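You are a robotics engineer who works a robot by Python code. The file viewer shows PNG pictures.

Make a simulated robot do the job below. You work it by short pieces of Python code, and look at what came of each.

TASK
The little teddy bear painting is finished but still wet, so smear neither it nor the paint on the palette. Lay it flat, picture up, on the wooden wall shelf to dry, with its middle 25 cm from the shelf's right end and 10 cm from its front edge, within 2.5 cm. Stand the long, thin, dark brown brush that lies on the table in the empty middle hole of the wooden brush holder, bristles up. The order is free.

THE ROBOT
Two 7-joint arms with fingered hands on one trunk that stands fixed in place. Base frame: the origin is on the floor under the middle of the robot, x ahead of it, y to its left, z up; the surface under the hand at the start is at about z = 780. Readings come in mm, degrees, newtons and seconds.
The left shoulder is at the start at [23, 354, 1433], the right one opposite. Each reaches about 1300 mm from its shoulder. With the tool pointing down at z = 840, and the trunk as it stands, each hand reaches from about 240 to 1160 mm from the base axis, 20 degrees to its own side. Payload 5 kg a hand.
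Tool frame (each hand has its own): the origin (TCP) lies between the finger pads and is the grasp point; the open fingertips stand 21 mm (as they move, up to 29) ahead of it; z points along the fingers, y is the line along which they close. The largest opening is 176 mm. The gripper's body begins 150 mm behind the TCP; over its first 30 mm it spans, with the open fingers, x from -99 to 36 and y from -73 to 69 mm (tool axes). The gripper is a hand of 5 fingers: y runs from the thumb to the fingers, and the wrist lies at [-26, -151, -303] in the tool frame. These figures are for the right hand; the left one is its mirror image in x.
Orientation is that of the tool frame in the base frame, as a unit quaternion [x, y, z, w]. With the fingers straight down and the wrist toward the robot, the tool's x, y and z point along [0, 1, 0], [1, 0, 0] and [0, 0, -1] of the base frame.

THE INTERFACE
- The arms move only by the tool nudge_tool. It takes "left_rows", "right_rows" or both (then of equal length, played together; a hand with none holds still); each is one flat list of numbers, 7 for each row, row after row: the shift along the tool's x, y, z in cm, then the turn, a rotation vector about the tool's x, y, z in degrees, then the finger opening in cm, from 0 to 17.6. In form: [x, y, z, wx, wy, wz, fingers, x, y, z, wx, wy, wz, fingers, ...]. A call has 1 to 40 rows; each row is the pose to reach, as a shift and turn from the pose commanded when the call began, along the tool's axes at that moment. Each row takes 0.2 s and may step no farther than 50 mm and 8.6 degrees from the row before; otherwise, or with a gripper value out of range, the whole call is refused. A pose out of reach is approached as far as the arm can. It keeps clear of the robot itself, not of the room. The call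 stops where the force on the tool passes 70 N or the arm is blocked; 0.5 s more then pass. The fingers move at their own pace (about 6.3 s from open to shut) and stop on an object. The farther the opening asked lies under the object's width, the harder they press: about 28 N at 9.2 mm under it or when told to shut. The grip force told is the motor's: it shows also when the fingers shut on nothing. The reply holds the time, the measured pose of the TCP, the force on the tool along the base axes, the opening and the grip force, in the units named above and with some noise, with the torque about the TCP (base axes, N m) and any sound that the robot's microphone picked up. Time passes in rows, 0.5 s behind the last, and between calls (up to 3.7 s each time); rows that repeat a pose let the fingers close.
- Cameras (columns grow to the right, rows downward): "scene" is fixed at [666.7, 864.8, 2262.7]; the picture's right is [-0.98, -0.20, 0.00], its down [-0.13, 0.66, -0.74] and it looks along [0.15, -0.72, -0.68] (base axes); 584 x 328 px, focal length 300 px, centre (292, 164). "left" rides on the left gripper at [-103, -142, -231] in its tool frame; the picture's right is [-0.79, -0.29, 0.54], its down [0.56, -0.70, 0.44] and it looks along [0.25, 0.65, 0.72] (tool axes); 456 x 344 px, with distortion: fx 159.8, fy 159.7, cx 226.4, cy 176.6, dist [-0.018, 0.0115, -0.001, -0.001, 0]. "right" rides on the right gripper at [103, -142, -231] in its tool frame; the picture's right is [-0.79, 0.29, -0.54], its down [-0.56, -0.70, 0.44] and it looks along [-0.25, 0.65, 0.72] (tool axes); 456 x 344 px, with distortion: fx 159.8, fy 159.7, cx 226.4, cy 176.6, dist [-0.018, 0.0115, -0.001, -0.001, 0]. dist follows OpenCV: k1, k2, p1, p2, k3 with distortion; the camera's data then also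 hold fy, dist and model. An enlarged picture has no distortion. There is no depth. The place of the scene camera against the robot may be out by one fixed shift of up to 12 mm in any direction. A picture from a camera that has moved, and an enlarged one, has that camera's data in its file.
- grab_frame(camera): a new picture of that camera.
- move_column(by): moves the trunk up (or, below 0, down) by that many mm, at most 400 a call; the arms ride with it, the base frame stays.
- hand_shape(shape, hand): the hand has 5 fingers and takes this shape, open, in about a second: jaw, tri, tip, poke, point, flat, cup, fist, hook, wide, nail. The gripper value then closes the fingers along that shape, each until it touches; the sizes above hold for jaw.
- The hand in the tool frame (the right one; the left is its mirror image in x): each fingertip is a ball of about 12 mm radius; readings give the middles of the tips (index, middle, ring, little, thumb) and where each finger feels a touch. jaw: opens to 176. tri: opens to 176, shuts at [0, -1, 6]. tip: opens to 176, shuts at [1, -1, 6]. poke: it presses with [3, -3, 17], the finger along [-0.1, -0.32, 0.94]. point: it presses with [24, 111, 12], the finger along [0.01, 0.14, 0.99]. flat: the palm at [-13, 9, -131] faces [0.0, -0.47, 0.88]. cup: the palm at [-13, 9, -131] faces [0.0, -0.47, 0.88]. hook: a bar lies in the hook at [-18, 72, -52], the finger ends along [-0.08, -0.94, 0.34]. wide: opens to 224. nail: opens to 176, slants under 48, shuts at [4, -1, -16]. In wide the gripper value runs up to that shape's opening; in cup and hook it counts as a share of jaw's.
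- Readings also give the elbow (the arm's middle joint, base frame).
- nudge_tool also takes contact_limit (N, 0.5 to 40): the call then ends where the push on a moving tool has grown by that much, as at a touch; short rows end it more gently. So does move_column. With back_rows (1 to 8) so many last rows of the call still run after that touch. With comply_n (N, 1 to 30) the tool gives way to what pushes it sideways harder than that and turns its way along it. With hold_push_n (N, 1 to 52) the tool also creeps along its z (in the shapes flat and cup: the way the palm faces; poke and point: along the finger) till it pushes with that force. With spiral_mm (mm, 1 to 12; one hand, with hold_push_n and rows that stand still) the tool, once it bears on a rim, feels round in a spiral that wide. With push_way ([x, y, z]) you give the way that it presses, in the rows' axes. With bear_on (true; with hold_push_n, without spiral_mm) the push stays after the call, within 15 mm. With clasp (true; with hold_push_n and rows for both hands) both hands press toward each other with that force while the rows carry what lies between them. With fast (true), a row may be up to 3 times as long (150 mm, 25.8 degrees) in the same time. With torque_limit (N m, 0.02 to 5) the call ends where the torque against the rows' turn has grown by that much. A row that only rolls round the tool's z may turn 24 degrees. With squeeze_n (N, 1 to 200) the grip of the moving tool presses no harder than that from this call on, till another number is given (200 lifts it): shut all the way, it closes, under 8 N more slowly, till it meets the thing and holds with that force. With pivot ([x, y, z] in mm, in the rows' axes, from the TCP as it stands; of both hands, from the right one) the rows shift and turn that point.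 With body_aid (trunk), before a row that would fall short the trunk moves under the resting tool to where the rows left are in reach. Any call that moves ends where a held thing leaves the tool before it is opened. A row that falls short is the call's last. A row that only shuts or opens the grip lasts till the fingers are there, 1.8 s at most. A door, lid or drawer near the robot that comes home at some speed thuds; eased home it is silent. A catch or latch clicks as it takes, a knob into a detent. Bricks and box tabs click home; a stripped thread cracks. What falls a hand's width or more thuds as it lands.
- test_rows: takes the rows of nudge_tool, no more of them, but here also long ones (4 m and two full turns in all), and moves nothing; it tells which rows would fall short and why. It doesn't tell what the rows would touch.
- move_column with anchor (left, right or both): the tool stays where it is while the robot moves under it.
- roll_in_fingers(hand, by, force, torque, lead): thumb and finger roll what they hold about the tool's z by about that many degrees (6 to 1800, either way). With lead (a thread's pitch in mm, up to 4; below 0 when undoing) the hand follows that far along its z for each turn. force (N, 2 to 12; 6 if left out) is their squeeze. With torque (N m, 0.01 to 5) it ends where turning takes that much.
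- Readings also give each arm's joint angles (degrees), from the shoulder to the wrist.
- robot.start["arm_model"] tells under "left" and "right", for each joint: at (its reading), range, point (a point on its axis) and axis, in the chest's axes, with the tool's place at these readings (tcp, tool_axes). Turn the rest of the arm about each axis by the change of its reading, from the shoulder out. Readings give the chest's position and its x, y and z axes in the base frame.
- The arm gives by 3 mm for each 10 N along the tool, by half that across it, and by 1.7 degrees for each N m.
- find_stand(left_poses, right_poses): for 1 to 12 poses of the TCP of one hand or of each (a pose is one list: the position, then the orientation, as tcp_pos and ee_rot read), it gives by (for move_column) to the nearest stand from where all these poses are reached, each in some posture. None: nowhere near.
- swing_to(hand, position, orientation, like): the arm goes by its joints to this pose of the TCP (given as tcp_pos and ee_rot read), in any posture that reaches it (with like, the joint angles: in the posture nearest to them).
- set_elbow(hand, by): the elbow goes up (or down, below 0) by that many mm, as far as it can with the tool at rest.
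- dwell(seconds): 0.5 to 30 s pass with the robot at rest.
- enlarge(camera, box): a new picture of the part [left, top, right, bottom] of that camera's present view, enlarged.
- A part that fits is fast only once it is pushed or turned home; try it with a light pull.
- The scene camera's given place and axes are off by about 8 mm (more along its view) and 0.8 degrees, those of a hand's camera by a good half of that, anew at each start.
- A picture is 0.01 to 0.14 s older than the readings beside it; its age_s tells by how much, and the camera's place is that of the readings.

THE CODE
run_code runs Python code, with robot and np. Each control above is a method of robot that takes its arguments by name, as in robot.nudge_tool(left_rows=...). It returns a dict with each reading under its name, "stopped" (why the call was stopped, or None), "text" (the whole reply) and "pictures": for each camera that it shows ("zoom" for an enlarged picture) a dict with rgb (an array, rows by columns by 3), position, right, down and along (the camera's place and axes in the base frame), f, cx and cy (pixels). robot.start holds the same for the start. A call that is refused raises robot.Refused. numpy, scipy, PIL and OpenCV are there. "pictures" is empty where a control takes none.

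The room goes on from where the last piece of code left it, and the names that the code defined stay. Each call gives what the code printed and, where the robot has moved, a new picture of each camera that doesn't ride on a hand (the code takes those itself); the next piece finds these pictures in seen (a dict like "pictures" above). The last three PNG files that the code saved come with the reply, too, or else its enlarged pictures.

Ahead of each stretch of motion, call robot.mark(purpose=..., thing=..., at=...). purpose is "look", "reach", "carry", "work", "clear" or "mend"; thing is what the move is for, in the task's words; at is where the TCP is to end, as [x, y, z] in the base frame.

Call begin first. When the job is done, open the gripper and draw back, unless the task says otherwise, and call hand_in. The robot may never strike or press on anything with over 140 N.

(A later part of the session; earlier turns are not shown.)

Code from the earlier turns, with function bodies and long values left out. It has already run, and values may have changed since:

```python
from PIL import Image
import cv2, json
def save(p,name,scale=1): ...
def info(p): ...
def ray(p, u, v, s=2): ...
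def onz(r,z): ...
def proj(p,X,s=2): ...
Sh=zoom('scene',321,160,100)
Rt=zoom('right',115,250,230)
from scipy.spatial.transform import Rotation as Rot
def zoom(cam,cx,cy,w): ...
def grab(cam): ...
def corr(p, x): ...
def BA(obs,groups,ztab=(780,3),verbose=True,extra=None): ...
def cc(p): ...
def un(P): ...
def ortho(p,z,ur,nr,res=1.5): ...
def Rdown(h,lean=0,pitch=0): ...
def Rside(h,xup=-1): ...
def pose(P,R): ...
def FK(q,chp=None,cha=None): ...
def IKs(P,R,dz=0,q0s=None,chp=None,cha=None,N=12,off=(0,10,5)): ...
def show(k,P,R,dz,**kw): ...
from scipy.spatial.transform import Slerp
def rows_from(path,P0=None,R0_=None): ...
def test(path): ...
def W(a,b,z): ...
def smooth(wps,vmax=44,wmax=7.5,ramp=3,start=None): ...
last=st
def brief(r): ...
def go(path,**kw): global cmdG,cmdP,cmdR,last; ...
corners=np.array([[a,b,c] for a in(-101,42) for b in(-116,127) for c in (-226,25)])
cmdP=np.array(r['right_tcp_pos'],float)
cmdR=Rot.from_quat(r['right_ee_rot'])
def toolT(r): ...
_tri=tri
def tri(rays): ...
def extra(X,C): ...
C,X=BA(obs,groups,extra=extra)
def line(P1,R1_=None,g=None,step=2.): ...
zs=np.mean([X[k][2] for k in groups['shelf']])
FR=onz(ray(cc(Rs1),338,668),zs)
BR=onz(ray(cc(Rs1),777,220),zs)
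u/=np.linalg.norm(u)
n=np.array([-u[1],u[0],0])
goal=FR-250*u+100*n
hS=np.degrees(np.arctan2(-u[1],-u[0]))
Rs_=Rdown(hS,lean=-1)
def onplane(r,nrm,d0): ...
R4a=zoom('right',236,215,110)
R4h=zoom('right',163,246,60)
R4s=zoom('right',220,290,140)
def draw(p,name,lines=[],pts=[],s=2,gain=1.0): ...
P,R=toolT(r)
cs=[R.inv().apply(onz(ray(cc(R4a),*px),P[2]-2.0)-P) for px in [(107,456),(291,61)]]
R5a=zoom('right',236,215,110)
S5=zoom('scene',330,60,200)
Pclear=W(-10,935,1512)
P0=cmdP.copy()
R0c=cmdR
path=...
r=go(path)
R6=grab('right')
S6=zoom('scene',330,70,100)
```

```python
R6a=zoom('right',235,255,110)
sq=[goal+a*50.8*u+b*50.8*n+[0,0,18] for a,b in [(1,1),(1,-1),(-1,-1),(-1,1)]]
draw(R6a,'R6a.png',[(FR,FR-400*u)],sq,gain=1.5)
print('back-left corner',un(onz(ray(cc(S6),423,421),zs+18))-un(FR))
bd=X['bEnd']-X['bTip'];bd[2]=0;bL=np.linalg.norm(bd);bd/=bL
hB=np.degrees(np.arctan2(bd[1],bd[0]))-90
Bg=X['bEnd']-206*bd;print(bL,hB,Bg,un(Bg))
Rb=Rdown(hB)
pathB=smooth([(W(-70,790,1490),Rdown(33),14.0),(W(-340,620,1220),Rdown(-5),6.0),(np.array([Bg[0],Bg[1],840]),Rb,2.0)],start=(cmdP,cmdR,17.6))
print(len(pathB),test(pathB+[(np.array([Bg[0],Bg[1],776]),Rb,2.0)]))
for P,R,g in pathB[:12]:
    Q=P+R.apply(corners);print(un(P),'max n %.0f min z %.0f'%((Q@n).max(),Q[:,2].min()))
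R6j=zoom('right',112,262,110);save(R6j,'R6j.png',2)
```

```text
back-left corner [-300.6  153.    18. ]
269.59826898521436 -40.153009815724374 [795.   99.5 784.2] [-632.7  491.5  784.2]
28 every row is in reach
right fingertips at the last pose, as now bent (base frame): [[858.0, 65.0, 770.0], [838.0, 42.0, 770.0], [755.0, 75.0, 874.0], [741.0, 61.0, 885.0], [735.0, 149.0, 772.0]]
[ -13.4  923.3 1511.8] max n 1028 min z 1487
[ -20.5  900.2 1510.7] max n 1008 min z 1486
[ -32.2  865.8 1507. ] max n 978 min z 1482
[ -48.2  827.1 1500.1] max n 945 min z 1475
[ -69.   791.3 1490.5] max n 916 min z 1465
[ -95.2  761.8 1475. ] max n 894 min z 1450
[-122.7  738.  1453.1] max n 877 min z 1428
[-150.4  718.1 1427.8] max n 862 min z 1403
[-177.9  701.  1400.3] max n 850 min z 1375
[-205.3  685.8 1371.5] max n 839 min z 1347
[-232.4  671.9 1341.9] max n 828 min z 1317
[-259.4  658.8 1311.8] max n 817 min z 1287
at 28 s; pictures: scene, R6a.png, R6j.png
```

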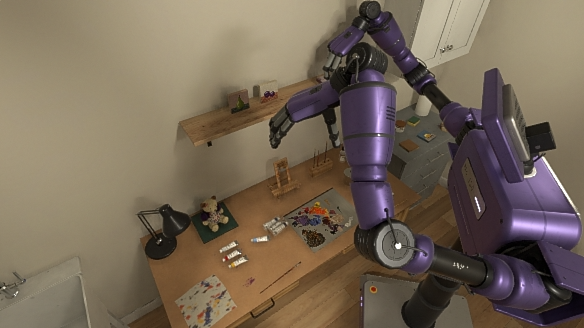

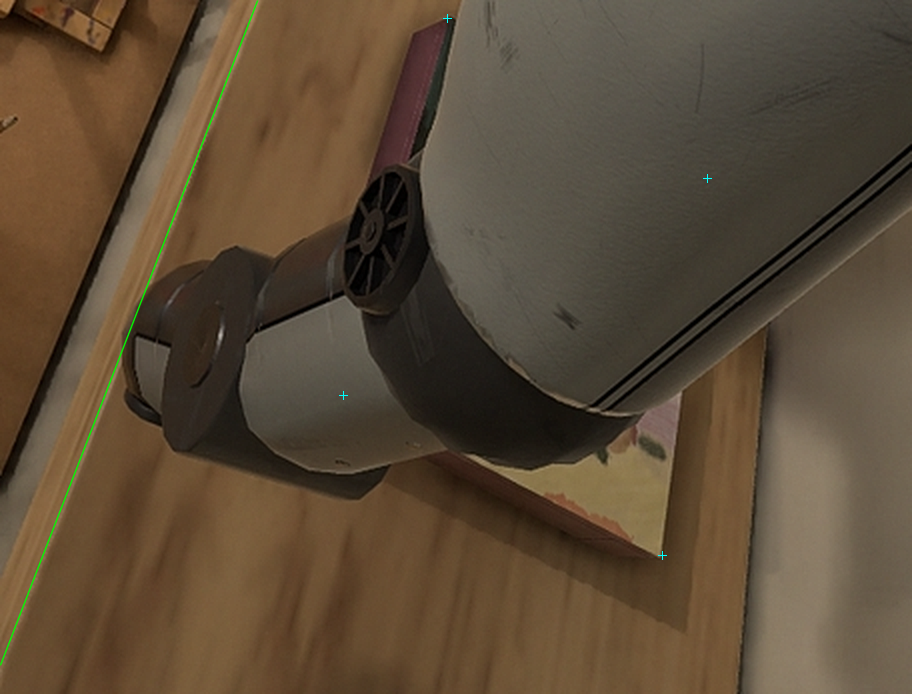

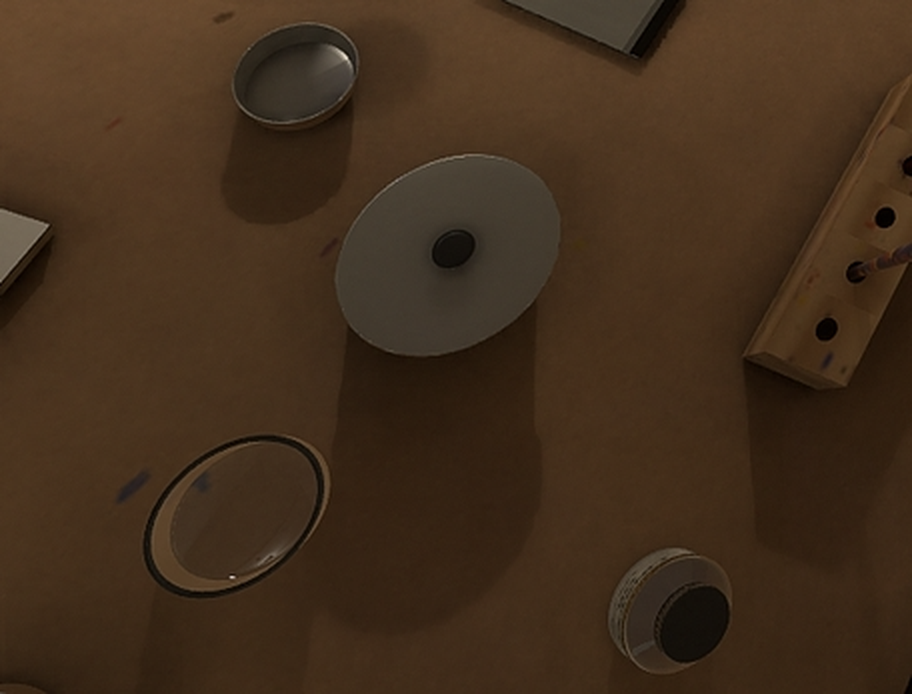

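```python
kn,e=_tri([ray(cc(R6j),454,248),ray(cc(Rt),506,402),ray(cc(Sh),938,457)]);print('knob',un(kn),e)
bt,e=_tri([ray(cc(R6j),695,622),ray(cc(Rt),697,414),ray(cc(Sh),845,178)]);print('bottle',un(bt),e)
cu,e=_tri([ray(cc(R6j),296,73),ray(cc(Rt),363,408)]);print('cup',un(cu),e)
gl,e=_tri([ray(cc(R6j),234,516),ray(cc(Rt),512,523)]);print('glass',un(gl),e)
q=np.array(last['right_joint angles'])
for P,R,g in pathB[::3]+[(np.array([Bg[0],Bg[1],786]),Rb,2.0)]:
    e,m,q,el=IKs(P,R,q0s=[q])[0];print(un(P),'%.1f %.1f'%(e,m),q,el)
qb=q
for h in [-45,-65,-85]:
    q=qb
    pth=smooth([(np.array([Bg[0],Bg[1],880]),Rb,2.),(W(-400,650,1090),Slerp([0,1],Rot.concatenate([Rb,Rside(h)]))(.55),2),(W(-52,930,1110),Rside(h),2),(W(-52,988,1020),Rside(h),2)],start=(np.array([Bg[0],Bg[1],786]),Rb,2.))
    print(h,np.degrees((Rb.inv()*Rside(h)).magnitude()))
    for P,R,g in pth[::4]+pth[-1:]:
        e,m,q,el=IKs(P,R,q0s=[q])[0];print(un(P),'%.1f %.1f'%(e,m),q,el,'cam',un(P+R.apply([103,-142,-231])))
```

```text
knob [ 48.7 798.4 884.6] [0.6 0.5 0.2]
bottle [145.8 987.4 911.2] [2.5 2.8 4.1]
cup [ -0.6 678.1 819.1] [0.4 0.4]
glass [169.5 787.9 847.1] [0.8 0.8]
[ -13.4  923.3 1511.8] 0.0 20.1 [118.6  69.8 -79.6  79.2 112.  -94.9 -24.6] [ 200.5 -810.1 1535.2]
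[ -48.2  827.1 1500.1] 0.0 28.5 [131.   73.5 -93.2  97.5 112.6 -86.5  -6.4] [ 157.6 -822.3 1545.4]
[-122.7  738.  1453.1] 0.0 29.9 [128.4  71.  -92.2 114.1 102.2 -80.6  22. ] [ 177.8 -814.3 1552.1]
[-205.3  685.8 1371.5] 0.0 20.8 [124.7  62.9 -96.8 123.2  88.3 -76.5  49.5] [ 238.5 -782.2 1574.3]
[-286.2  646.2 1281.3] 0.0 18.7 [ 120.2   50.3 -103.4  125.3   75.2  -76.2   75.5] [ 326.6 -715.4 1596.3]
[-366.1  606.6 1190.1] 0.0 23.2 [ 114.6   35.  -108.7  120.8   67.   -78.8   97.6] [ 418.  -611.9 1595.9]
[-443.9  568.3 1096.6] 0.0 33.3 [ 107.5   20.  -112.3  110.5   63.7  -81.7  113.1] [ 485.2 -493.  1559.1]
[-519.3  534.3  999.6] 0.0 30.1 [  97.6    7.3 -112.8   95.1   61.5  -84.9  121. ] [ 518.9 -383.7 1478.7]
[-592.2  505.4  899. ] 0.0 19.6 [  82.3   -3.4 -106.7   73.8   53.2  -89.7  120.2] [ 510.8 -289.3 1349.9]
[-632.7  491.5  840. ] 0.0 12.5 [ 70.1 -10.5 -96.5  57.2  39.9 -91.8 114.2] [ 473.6 -227.1 1259.3]
[-632.7  491.5  786. ] 0.0 10.8 [ 63.8 -12.2 -92.6  51.4  32.  -89.2 111.6] [ 449.3 -212.8 1214.4]
-45 117.24217293202959
[-632.7  491.5  798.6] 0.0 11.3 [ 65.2 -11.7 -93.4  52.9  33.6 -90.  112.1] [ 455.1 -216.8 1223.6] cam [-723.2  341.3 1029.6]
[-613.1  504.4  944. ] 0.0 14.4 [  84.1   -8.6 -105.3   67.1   54.4  -95.   115.5] [ 505.5 -244.6 1367.5] cam [-707.5  334.  1158.9]
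[-513.2  571.1 1043. ] 0.0 16.2 [ 102.4   -6.8 -122.2   86.5   62.3  -97.6  106.2] [ 506.9 -264.4 1514.2] cam [-594.8  320.2 1163.6]
[-393.9  654.4 1090.7] 0.0 12.7 [ 110.    -1.  -133.5  108.5   50.4 -102.3   96.6] [ 500.1 -318.8 1574. ] cam [-415.4  365.7 1108.2]
[-245.8  748.3 1101.8] 0.0 0.4 [ 102.5   21.9 -139.3  128.1   13.6 -114.6   73.3] [ 489.1 -517.9 1502.5] cam [-193.6  468.2 1047.6]
[-103.1  850.3 1108.2] 0.0 9.2 [  74.3   67.3 -117.7  134.8  -36.5  -88.5   29.3] [ 230.3 -802.1 1353.3] cam [  16.6  603.5 1013.8]
[ -52.   971.7 1054. ] 0.0 24.3 [  63.2   76.4 -108.2  119.7  -48.3  -67.3   37. ] [ 150.3 -831.2 1352.6] cam [ 90.1 740.8 951. ]
[ -52.  988. 1020.] 0.0 29.3 [ 53.2  74.6 -99.1 114.7 -51.2 -65.3  39. ] [ 150.9 -825.8 1325.8] cam [ 90.1 757.1 917. ]
-65 106.85207582811707
[-632.7  491.5  798.2] 0.0 11.2 [ 65.1 -11.8 -93.3  52.8  33.6 -90.  112.1] [ 455.  -216.7 1223.3] cam [-723.2  341.3 1029.2]
[-614.3  503.6  940.2] 0.0 14.5 [  81.9   -8.5 -102.1   65.8   52.   -96.6  114.1] [ 502.9 -244.8 1350.5] cam [-712.4  338.3 1157.4]
[-509.5  573.6 1043.9] 0.0 14.7 [ 102.3   -8.3 -121.9   80.6   68.4  -98.4  103.2] [ 504.7 -251.5 1512.1] cam [-620.1  336.9 1170. ]
[-382.4  662.4 1092. ] 0.0 12.7 [ 110.3   -3.7 -133.3  100.1   62.4 -102.3   92.8] [ 497.3 -295.  1575.6] cam [-457.6  383.3 1115.6]
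[-237.7  753.6 1102.3] 0.0 3.9 [ 109.2    8.6 -142.7  118.9   42.8 -111.1   84.9] [ 501.5 -406.8 1563.5] cam [-259.2  468.1 1055.8]
[ -99.1  853.8 1108.4] 0.0 3.6 [  71.4   53.8 -109.5  129.1  -22.7 -111.4   25.3] [ 321.9 -736.7 1314.6] cam [ -64.1  580.9 1016.6]
[ -52.   972.1 1053.1] 0.0 23.0 [  65.3   63.3 -107.2  117.7  -30.6  -92.    28.1] [ 247.5 -784.6 1313.3] cam [  2.5 706.5 950.1]
[ -52.  988. 1020.] 0.0 26.5 [ 57.   62.6 -99.5 113.  -33.7 -88.5  28.3] [ 236.3 -780.5 1281.9] cam [  2.5 722.4 917. ]
-85 98.47582169720886
[-632.7  491.5  798.1] 0.0 11.2 [ 65.1 -11.8 -93.3  52.8  33.6 -90.  112.1] [ 454.9 -216.7 1223.2] cam [-723.2  341.3 1029.1]
[-615.2  503.   938.5] 0.0 14.1 [  82.1   -8.9 -102.4   64.7   53.3  -96.1  114.3] [ 502.5 -241.8 1352.2] cam [-716.3  342.2 1157.7]
[-507.9  574.7 1045. ] 0.0 13.3 [ 101.8   -9.7 -121.7   74.2   74.4  -99.3  100.7] [ 502.7 -239.5 1507.8] cam [-646.2  357.5 1178.4]
[-376.4  666.4 1092.6] 0.0 11.8 [ 109.4   -6.1 -133.4   89.5   73.5 -103.2   88.6] [ 496.7 -274.4 1567.2] cam [-507.1  409.5 1124.9]
[-233.6  756.3 1102.5] 0.0 5.4 [ 109.7    3.6 -141.6  106.5   61.1 -109.2   83.4] [ 502.9 -362.9 1568.4] cam [-331.1  485.8 1063.9]
[ -97.2  855.6 1108.5] 15.5 0.0 [ 106.8   22.3 -147.   117.5   37.1 -115.    69.2] [ 480.7 -525.2 1533.8] cam [-152.3  585.2 1019.1]
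[ -52.   972.3 1052.7] 0.0 2.1 [  83.3   45.6 -125.9  107.9   -2.6 -112.9   40.3] [ 386.4 -689.8 1364. ] cam [-91.6 704.1 949.7]
[ -52.  988. 1020.] 0.0 6.5 [  66.7   49.3 -106.5  103.4  -15.5 -108.5   30.2] [ 339.4 -709.5 1280.1] cam [-91.6 719.8 917. ]
at 28 s; pictures: none, as the robot has not moved
```

```python
robot.mark(purpose='reach',thing='long, thin, dark brown brush',at=[float(Bg[0]),float(Bg[1]),786.])
r=robot.hand_shape(shape='nail',hand='right');brief(r)
cmdG=17.6
r=go(pathB)
R7=grab('right');save(R7,'R7.png',2)
S7=zoom('scene',292,265,98);save(S7,'S7.png',2)
R7a=zoom('right',222,205,110);save(R7a,'R7a.png',2)
r7=r
```

```text
time: 29.0
right_tcp_pos: [667.0, -653.8, 1511.1]
right_ee_rot: [0.39, 0.921, 0.0, -0.003]
right_ft_force: [0.2, -0.3, -0.2]
right_torque: [-0.02, -0.03, 0.01]
right_width: 169.3
right_gripper_force: 0.0
right_shape: nail
right_fingertips: [[0.5, 99.6, 5.2], [-16.4, -6.3, -80.9], [-43.3, -11.7, -97.0], [-62.5, -14.3, -108.0], [-0.5, -100.9, 3.8]]
right_joint angles: [98.1, 67.1, -49.1, 80.0, 103.2, -103.7, -22.5]
right_elbow: [236.9, -802.0, 1486.4]
trunk travel left (down, up): [-591.0, 210.0]
chest position: [23.7, -0.8, 1433.9]
chest axes: [[0.9997, 0.0, -0.0245], [0.0, 1.0, 0.0001], [0.0245, -0.0001, 0.9997]]
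time: 35.3
right_tcp_pos: [791.3, 100.6, 842.1]
right_ee_rot: [0.906, 0.423, -0.003, 0.0]
right_ft_force: [-0.6, -0.6, -0.5]
right_torque: [0.03, -0.03, 0.02]
right_width: 21.0
right_gripper_force: 0.2
right_shape: nail
right_fingertips: [[4.6, 23.8, -14.5], [-15.9, -7.1, -81.8], [-43.4, -12.8, -96.8], [-63.8, -14.9, -107.9], [3.6, -23.9, -17.1]]
right_joint angles: [66.7, -8.7, -90.4, 61.2, 32.8, -95.9, 112.4]
right_elbow: [469.3, -239.9, 1237.4]
right joints allow a turn about the tool's z of: [20.0, -100.0]
trunk travel left (down, up): [-591.0, 210.0]
chest position: [23.9, -0.6, 1433.5]
chest axes: [[0.9997, 0.0001, -0.0247], [-0.0001, 1.0, -0.0001], [0.0247, 0.0001, 0.9997]]
stopped None err [-3.7  1.1  2.1] [ 0.1 -0.3 -0.2]
at 35 s; pictures: scene, R7.png, S7.png, R7a.png
```

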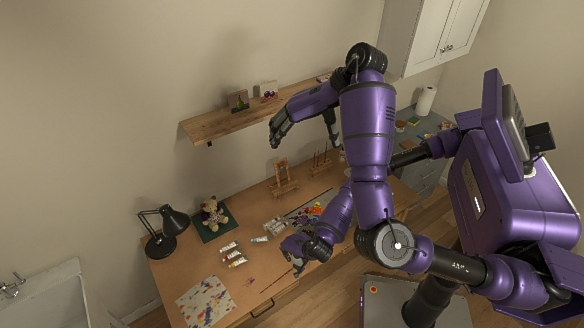

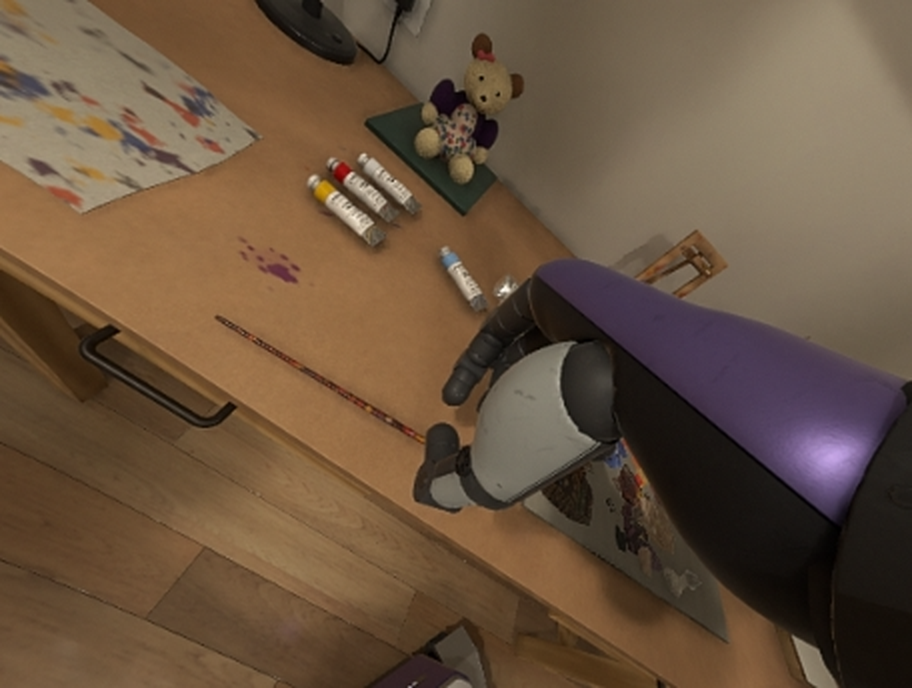

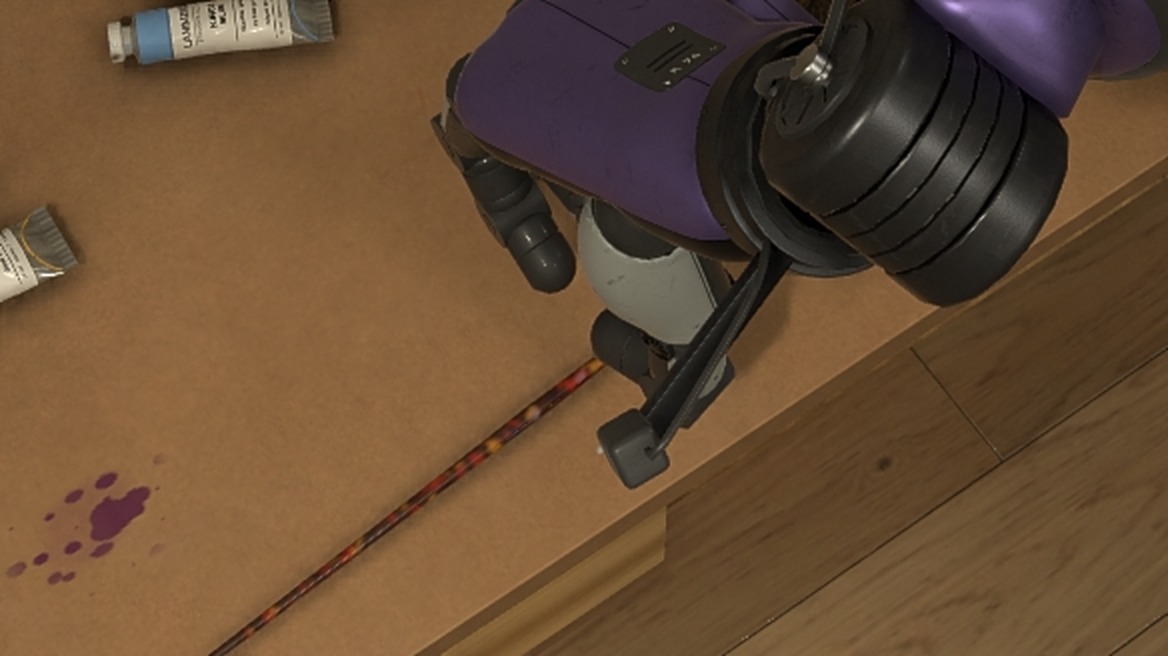

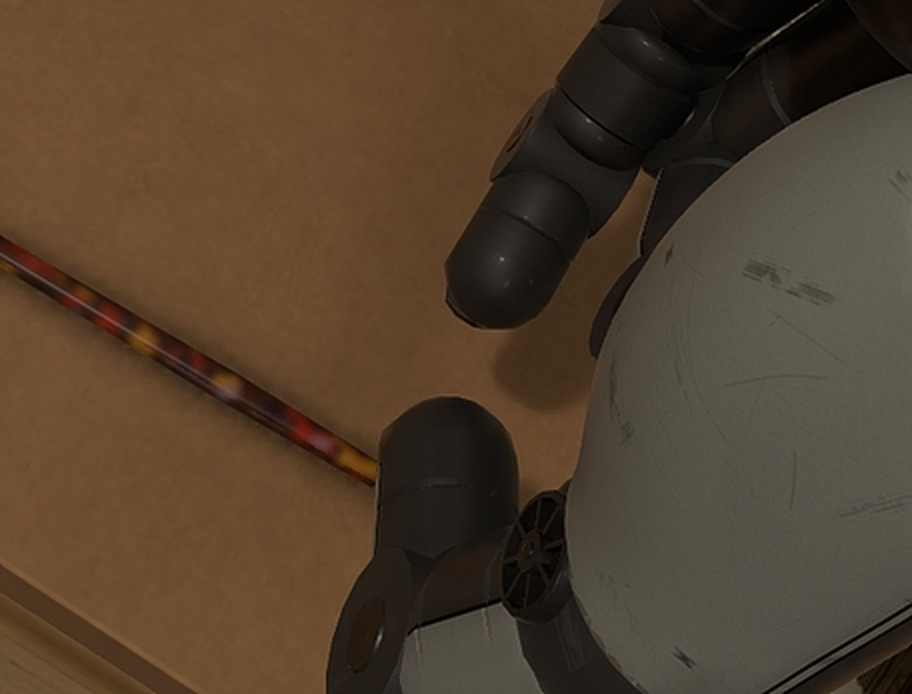

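```python
R7b=zoom('right',130,150,80)
draw(R7b,'R7b.png',[],[X['bEnd'],X['spot']])
P,R=toolT(r7);T7=P+R.apply(r7['right_fingertips'])
draw(R7a,'R7a.png',[(X['bEnd'],X['bFer'])],[T7[0],T7[4]],gain=1.5)
print(proj(cc(R7b),X['bEnd']),proj(cc(R7b),X['spot']))
print(proj(cc(R7a),T7[0]),proj(cc(R7a),T7[4]),proj(cc(S7),T7[0]),proj(cc(S7),T7[4]))
S7p=zoom('scene',322,80,98);save(S7p,'S7p.png',2)
```

```text
[219.9 447.4] [669.4 171.7]
[510.5 282. ] [454.5 475. ] [549.2 264.4] [620.4 338.4]
at 35 s; pictures: R7b.png, R7a.png, S7p.png
```

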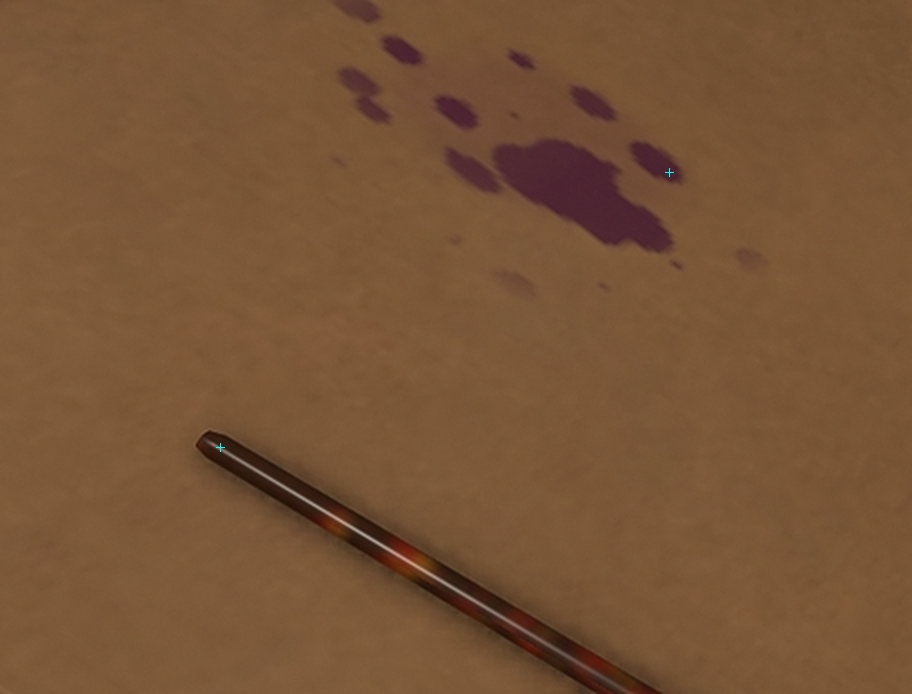

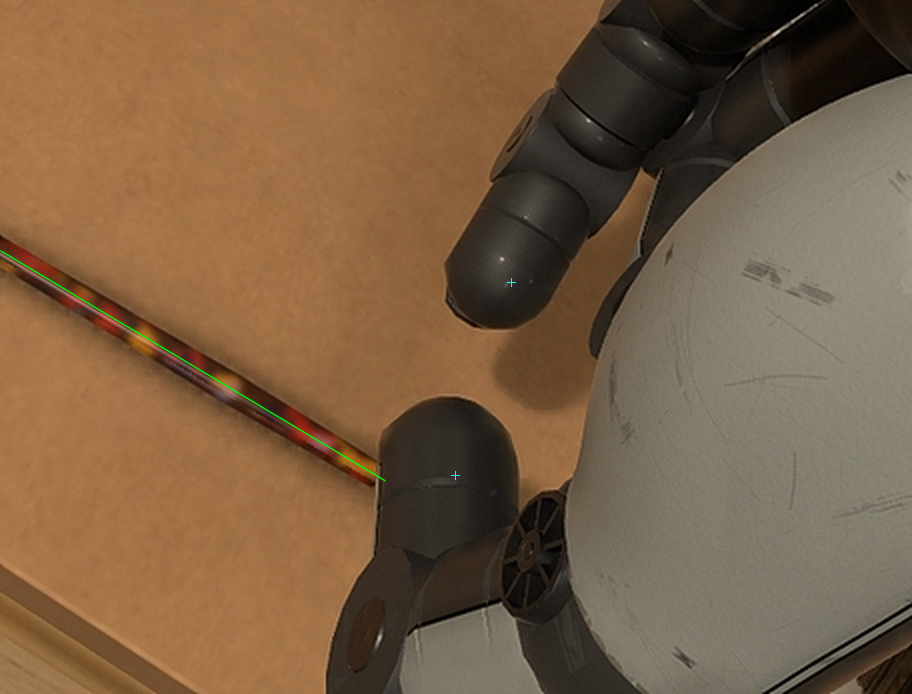

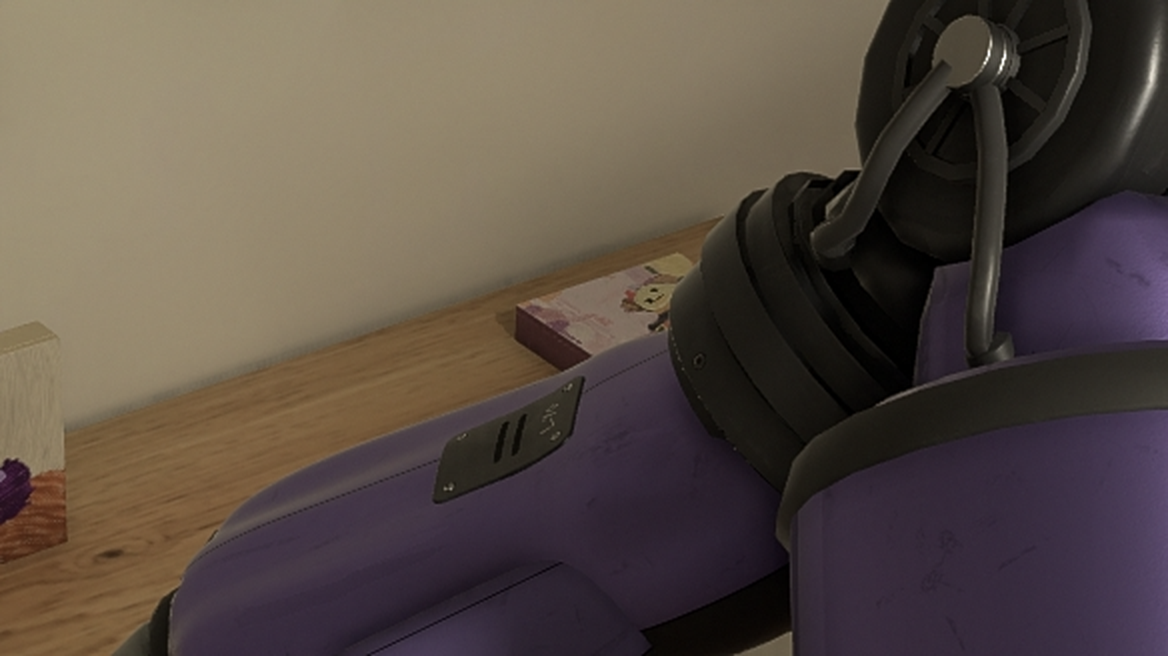

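```python
cmdP=np.array(last['right_tcp_pos'],float)+[1.0,-0.3,-0.5]
Pb=Bg-4*bd;Pb[2]=786
r=go(smooth([(Pb+[0,0,25],Rb,2.0),(Pb,Rb,2.0)],vmax=16,ramp=2))
P,R=toolT(r);T=P+R.apply(r['right_fingertips']);yb=Rb.apply([0,1,0]);print(np.c_[(T-Bg)@bd,(T-Bg)@yb,T[:,2]][[0,4]])
R8a=zoom('right',222,205,80);draw(R8a,'R8a.png',gain=1.5)
S8=zoom('scene',292,265,98);save(S8,'S8.png',2)
```

```text
time: 36.9
right_tcp_pos: [792.2, 97.9, 787.7]
right_ee_rot: [0.906, 0.423, -0.003, -0.001]
right_ft_force: [-0.9, 0.6, 0.1]
right_torque: [-0.02, -0.04, -0.02]
right_width: 20.4
right_gripper_force: 0.0
right_shape: nail
right_fingertips: [[5.2, 22.6, -14.0], [-15.9, -7.1, -81.8], [-43.4, -12.8, -96.8], [-63.8, -14.9, -107.9], [3.6, -23.9, -17.1]]
right_joint angles: [63.2, -9.9, -91.4, 56.1, 30.0, -91.5, 112.2]
right_elbow: [454.0, -231.2, 1207.1]
right joints allow a turn about the tool's z of: [20.0, -90.0]
trunk travel left (down, up): [-591.0, 210.0]
chest position: [24.1, -0.5, 1433.5]
chest axes: [[0.9997, 0.0001, -0.0248], [-0.0001, 1.0, -0.0002], [0.0248, 0.0002, 0.9997]]
stopped None err [-0.2  1.5  1.7] [ 0.2 -0.3 -0.2]
[[  2.4  21.5 801.6]
 [  0.6 -24.9 804.9]]
at 37 s; pictures: scene, R8a.png, S8.png
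```

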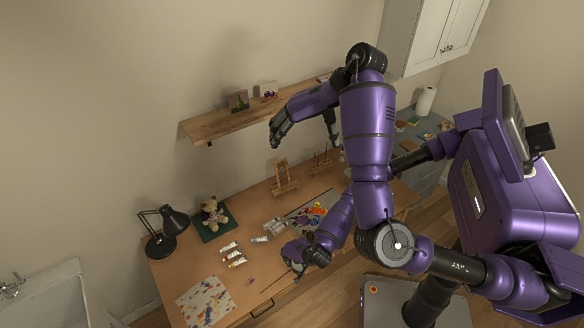

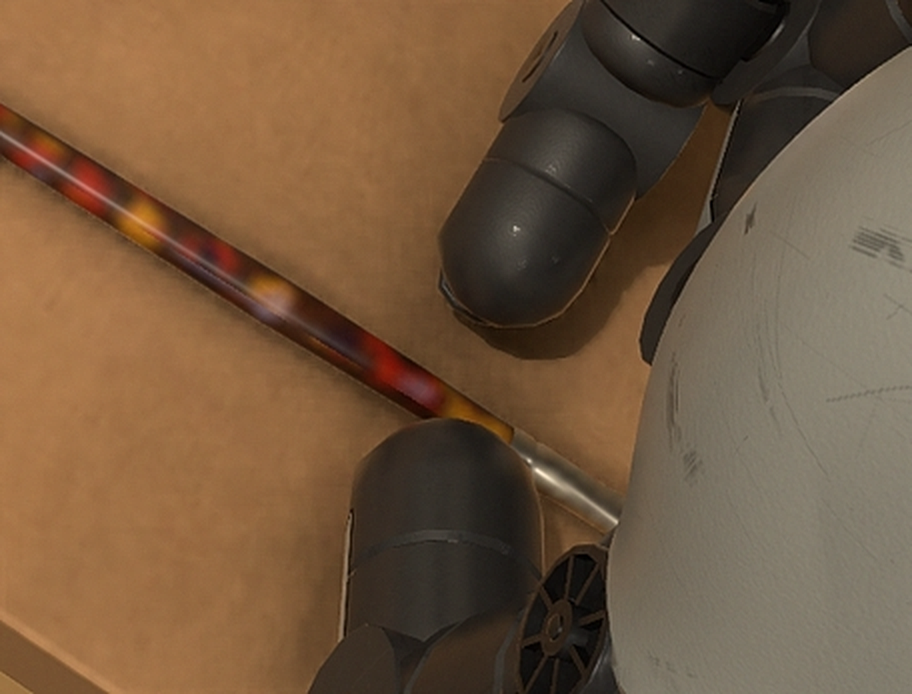

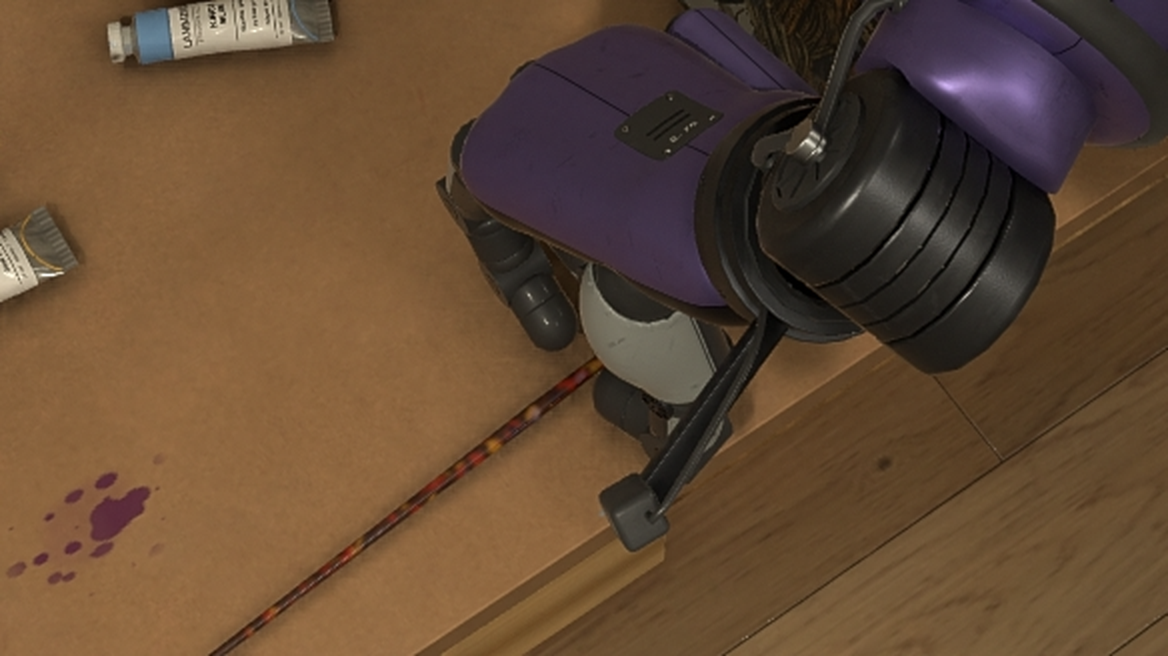

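```python
r=go([(cmdP+1.3*yb+[0,0,-2],Rb,2.0)]*7,hold_push_n=3)
P,R=toolT(r);T=P+R.apply(r['right_fingertips']);print(np.c_[(T-Bg)@bd,(T-Bg)@yb,T[:,2]][[0,4]])
R8b=zoom('right',222,205,80);draw(R8b,'R8b.png',gain=1.5)
```

```text
time: 38.7
right_tcp_pos: [793.1, 95.7, 778.7]
right_ee_rot: [0.906, 0.423, -0.001, 0.0]
right_ft_force: [1.1, 0.4, 1.8]
right_mean force: [0.34, -0.07, 0.96]
right_torque: [-0.03, -0.07, 0.03]
right_width: 21.0
right_gripper_force: 0.0
right_shape: nail
right_fingertips: [[3.9, 22.8, -15.1], [-14.9, -6.8, -82.7], [-43.4, -12.8, -96.8], [-63.8, -14.9, -107.9], [3.6, -23.9, -17.1]]
right_touch: [[10.2, 17.2, -0.8], -, -, -, -]
right_joint angles: [62.7, -10.0, -91.5, 55.4, 29.6, -90.8, 112.3]
right_elbow: [449.6, -233.7, 1203.6]
right joints allow a turn about the tool's z of: [20.0, -90.0]
trunk travel left (down, up): [-591.0, 210.0]
chest position: [23.8, -0.6, 1433.5]
chest axes: [[0.9997, 0.0001, -0.0246], [-0.0001, 1.0, -0.0001], [0.0246, 0.0001, 0.9997]]
stopped None err [-0.3  0.1 -5.3] [ 0.  -0.1 -0.2]
[[ -0.1  23.8 793.8]
 [ -0.6 -22.9 795.8]]
at 39 s; pictures: scene, R8b.png
```

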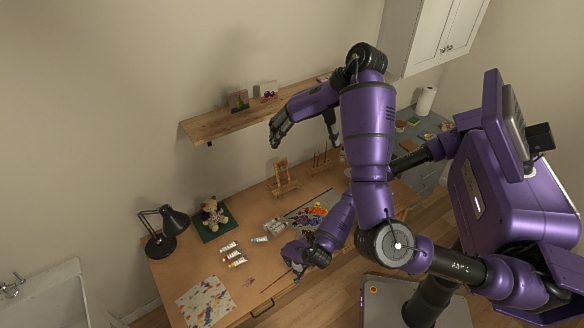

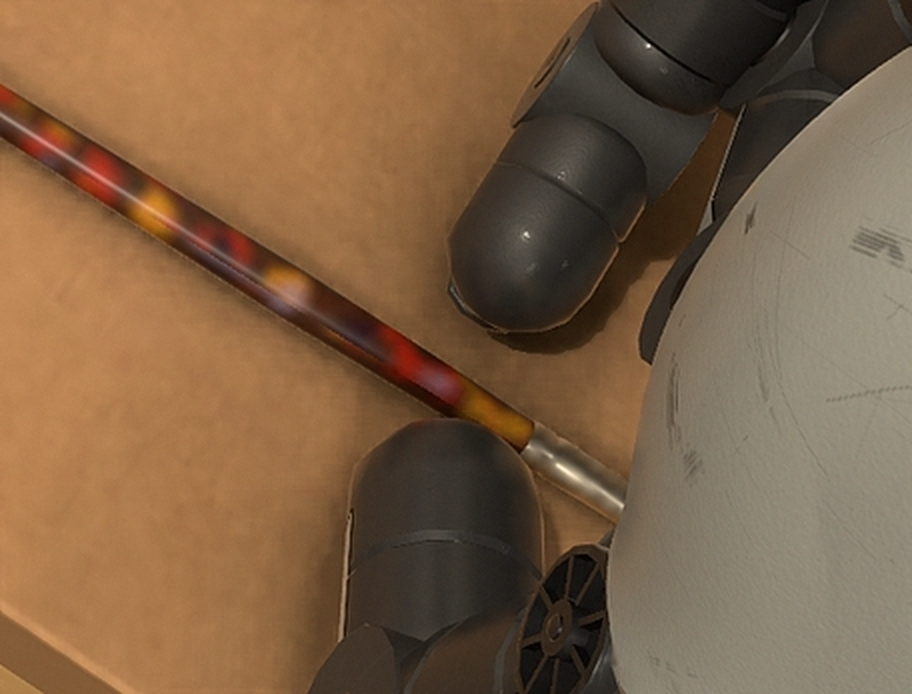

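```python
r=go([(cmdP,cmdR,2.0)]*4+[(cmdP,cmdR,0.0)]*4,hold_push_n=3,squeeze_n=5)
P,R=toolT(r);T=P+R.apply(r['right_fingertips']);print(np.c_[(T-Bg)@bd,(T-Bg)@yb,T[:,2]][[0,4]])
R8c=zoom('right',222,205,80);draw(R8c,'R8c.png',gain=1.5)
R8d=zoom('right',180,180,200);draw(R8d,'R8d.png',gain=1.2)
S8c=zoom('scene',282,270,98);save(S8c,'S8c.png',2)
```

```text
time: 41.6
right_tcp_pos: [793.2, 96.0, 778.2]
right_ee_rot: [0.906, 0.423, -0.001, -0.001]
right_ft_force: [0.9, 1.2, 1.6]
right_mean force: [0.39, -0.36, 2.84]
right_torque: [0.04, -0.07, 0.02]
right_width: 0.3
right_gripper_force: 5.0
right_shape: nail
right_fingertips: [[5.6, 11.1, -15.3], [-14.8, -6.8, -97.6], [-43.2, -11.0, -109.2], [-64.4, -11.9, -118.3], [3.5, -14.7, -17.0]]
right_touch: [[3.9, 3.3, -5.0], -, -, -, [-0.3, -3.8, -7.3]]
right_joint angles: [62.7, -10.1, -91.5, 55.3, 29.6, -90.7, 112.2]
right_elbow: [449.6, -233.7, 1203.6]
right joints allow a turn about the tool's z of: [20.0, -90.0]
trunk travel left (down, up): [-591.0, 210.0]
chest position: [23.9, -0.6, 1433.4]
chest axes: [[0.9997, 0.0, -0.0247], [0.0, 1.0, 0.0], [0.0247, 0.0, 0.9997]]
stopped None err [ 0.1  0.3 -0.5] [ 0.1  0.  -0. ]
[[  1.9  12.  793.5]
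 [ -0.3 -13.8 795.2]]
at 42 s; pictures: scene, R8c.png, R8d.png, S8c.png
```

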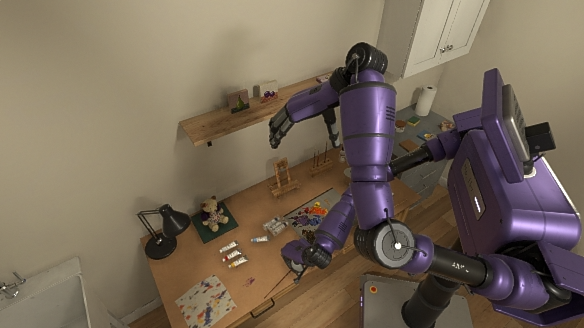

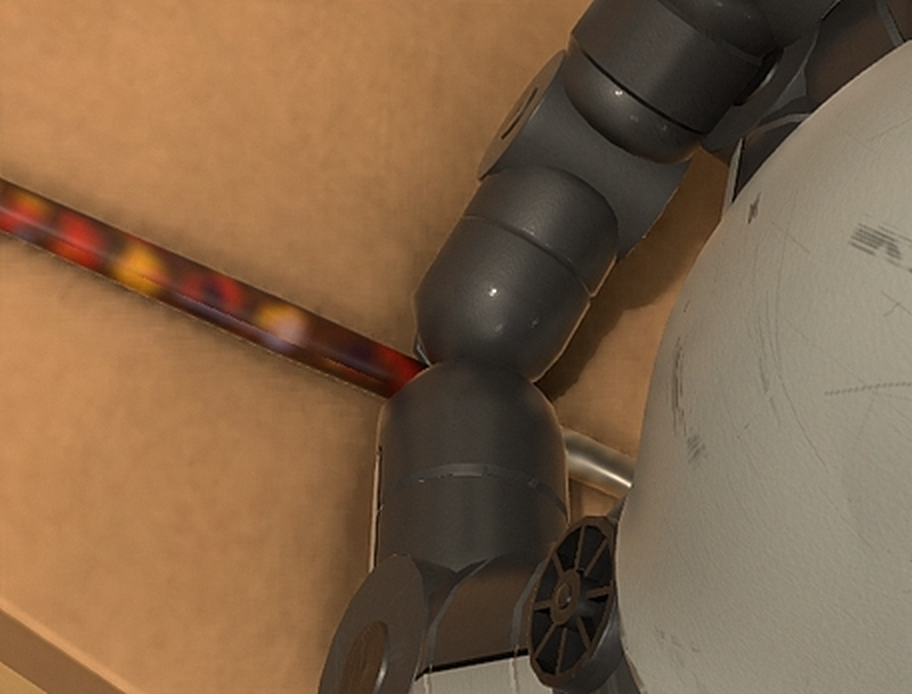

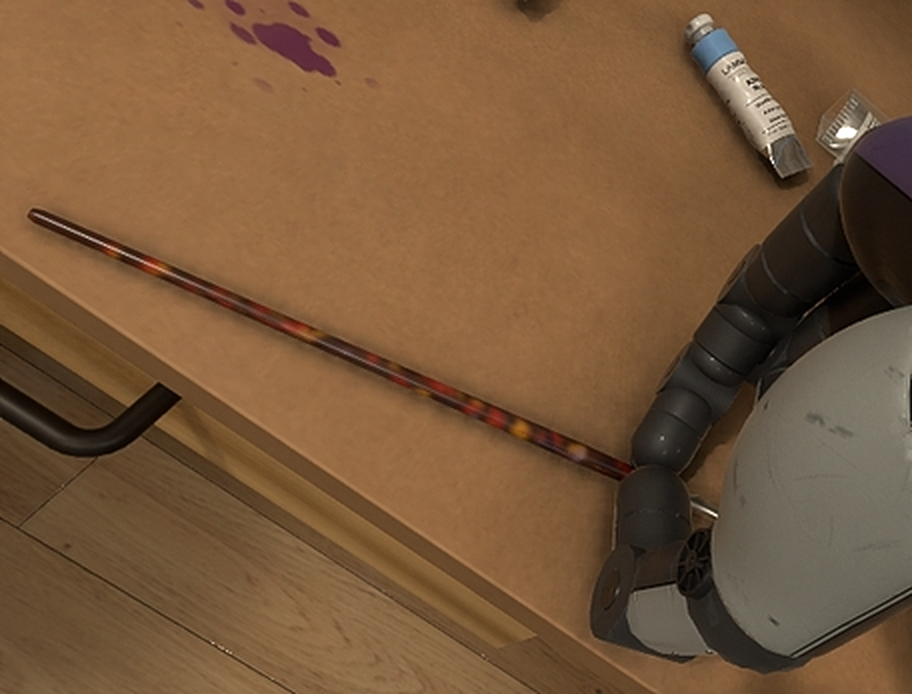

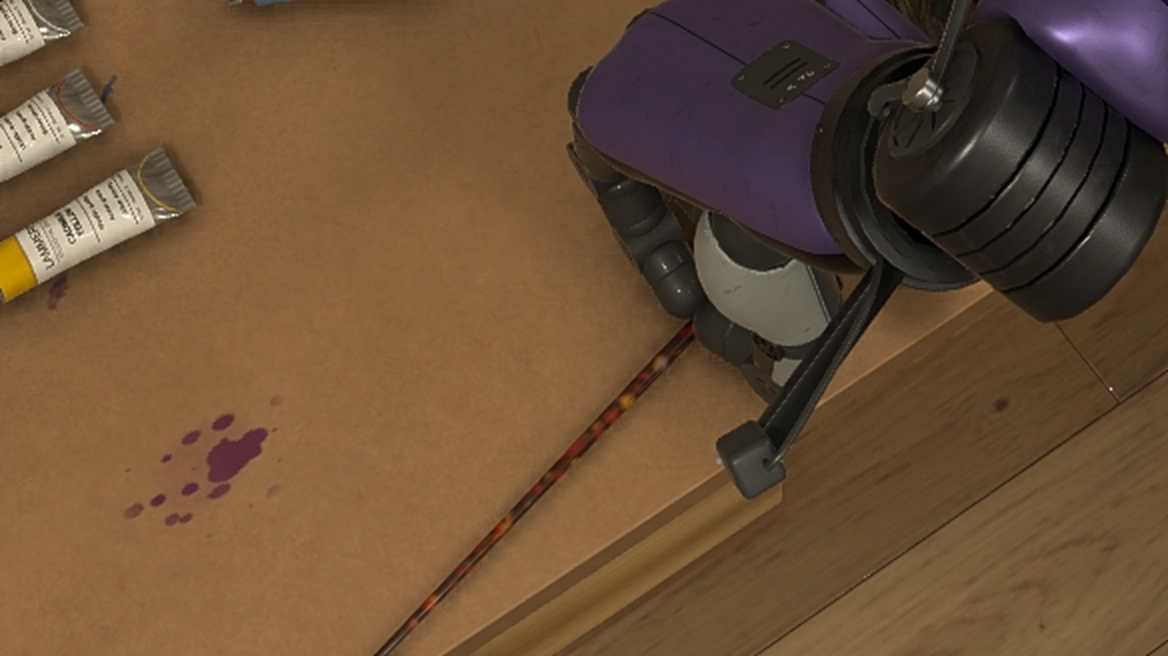

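```python
robot.mark(purpose='carry',thing='long, thin, dark brown brush',at=[float(X['h3'][0]),float(X['h3'][1]),1025.])
Pl=cmdP.copy();Rl=cmdR
r=go([(Pl+[0,0,d],Rl,0.0) for d in [4,11,19,27,35,43,50]])
r9=r
R9c=zoom('right',222,205,80);draw(R9c,'R9c.png',gain=1.5)
R9d=zoom('right',180,180,200);draw(R9d,'R9d.png',gain=1.2)
S9=zoom('scene',282,274,98);save(S9,'S9.png',2)
```

```text
time: 43.5
right_tcp_pos: [793.0, 96.8, 828.0]
right_ee_rot: [0.906, 0.423, 0.001, 0.0]
right_ft_force: [0.2, 0.4, -0.2]
right_torque: [0.0, 0.01, 0.01]
right_width: 0.3
right_gripper_force: 4.9
right_shape: nail
right_fingertips: [[5.1, 9.7, -14.9], [-15.3, -4.9, -98.9], [-44.0, -9.0, -111.5], [-64.2, -10.8, -120.2], [3.4, -13.5, -17.1]]
right_touch: [[3.2, 0.8, -8.0], -, -, -, [3.8, -3.5, -6.2]]
right_joint angles: [64.8, -8.4, -89.0, 60.7, 30.1, -95.3, 111.7]
right_elbow: [462.6, -248.0, 1219.1]
right joints allow a turn about the tool's z of: [20.0, -100.0]
trunk travel left (down, up): [-591.0, 210.0]
chest position: [23.9, -0.8, 1433.4]
chest axes: [[0.9997, 0.0, -0.0247], [0.0, 1.0, 0.0001], [0.0247, -0.0001, 0.9997]]
stopped None err [-0.2  0.8 -0.2] [-0.2  0.2 -0. ]
at 44 s; pictures: scene, R9c.png, R9d.png, S9.png
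```

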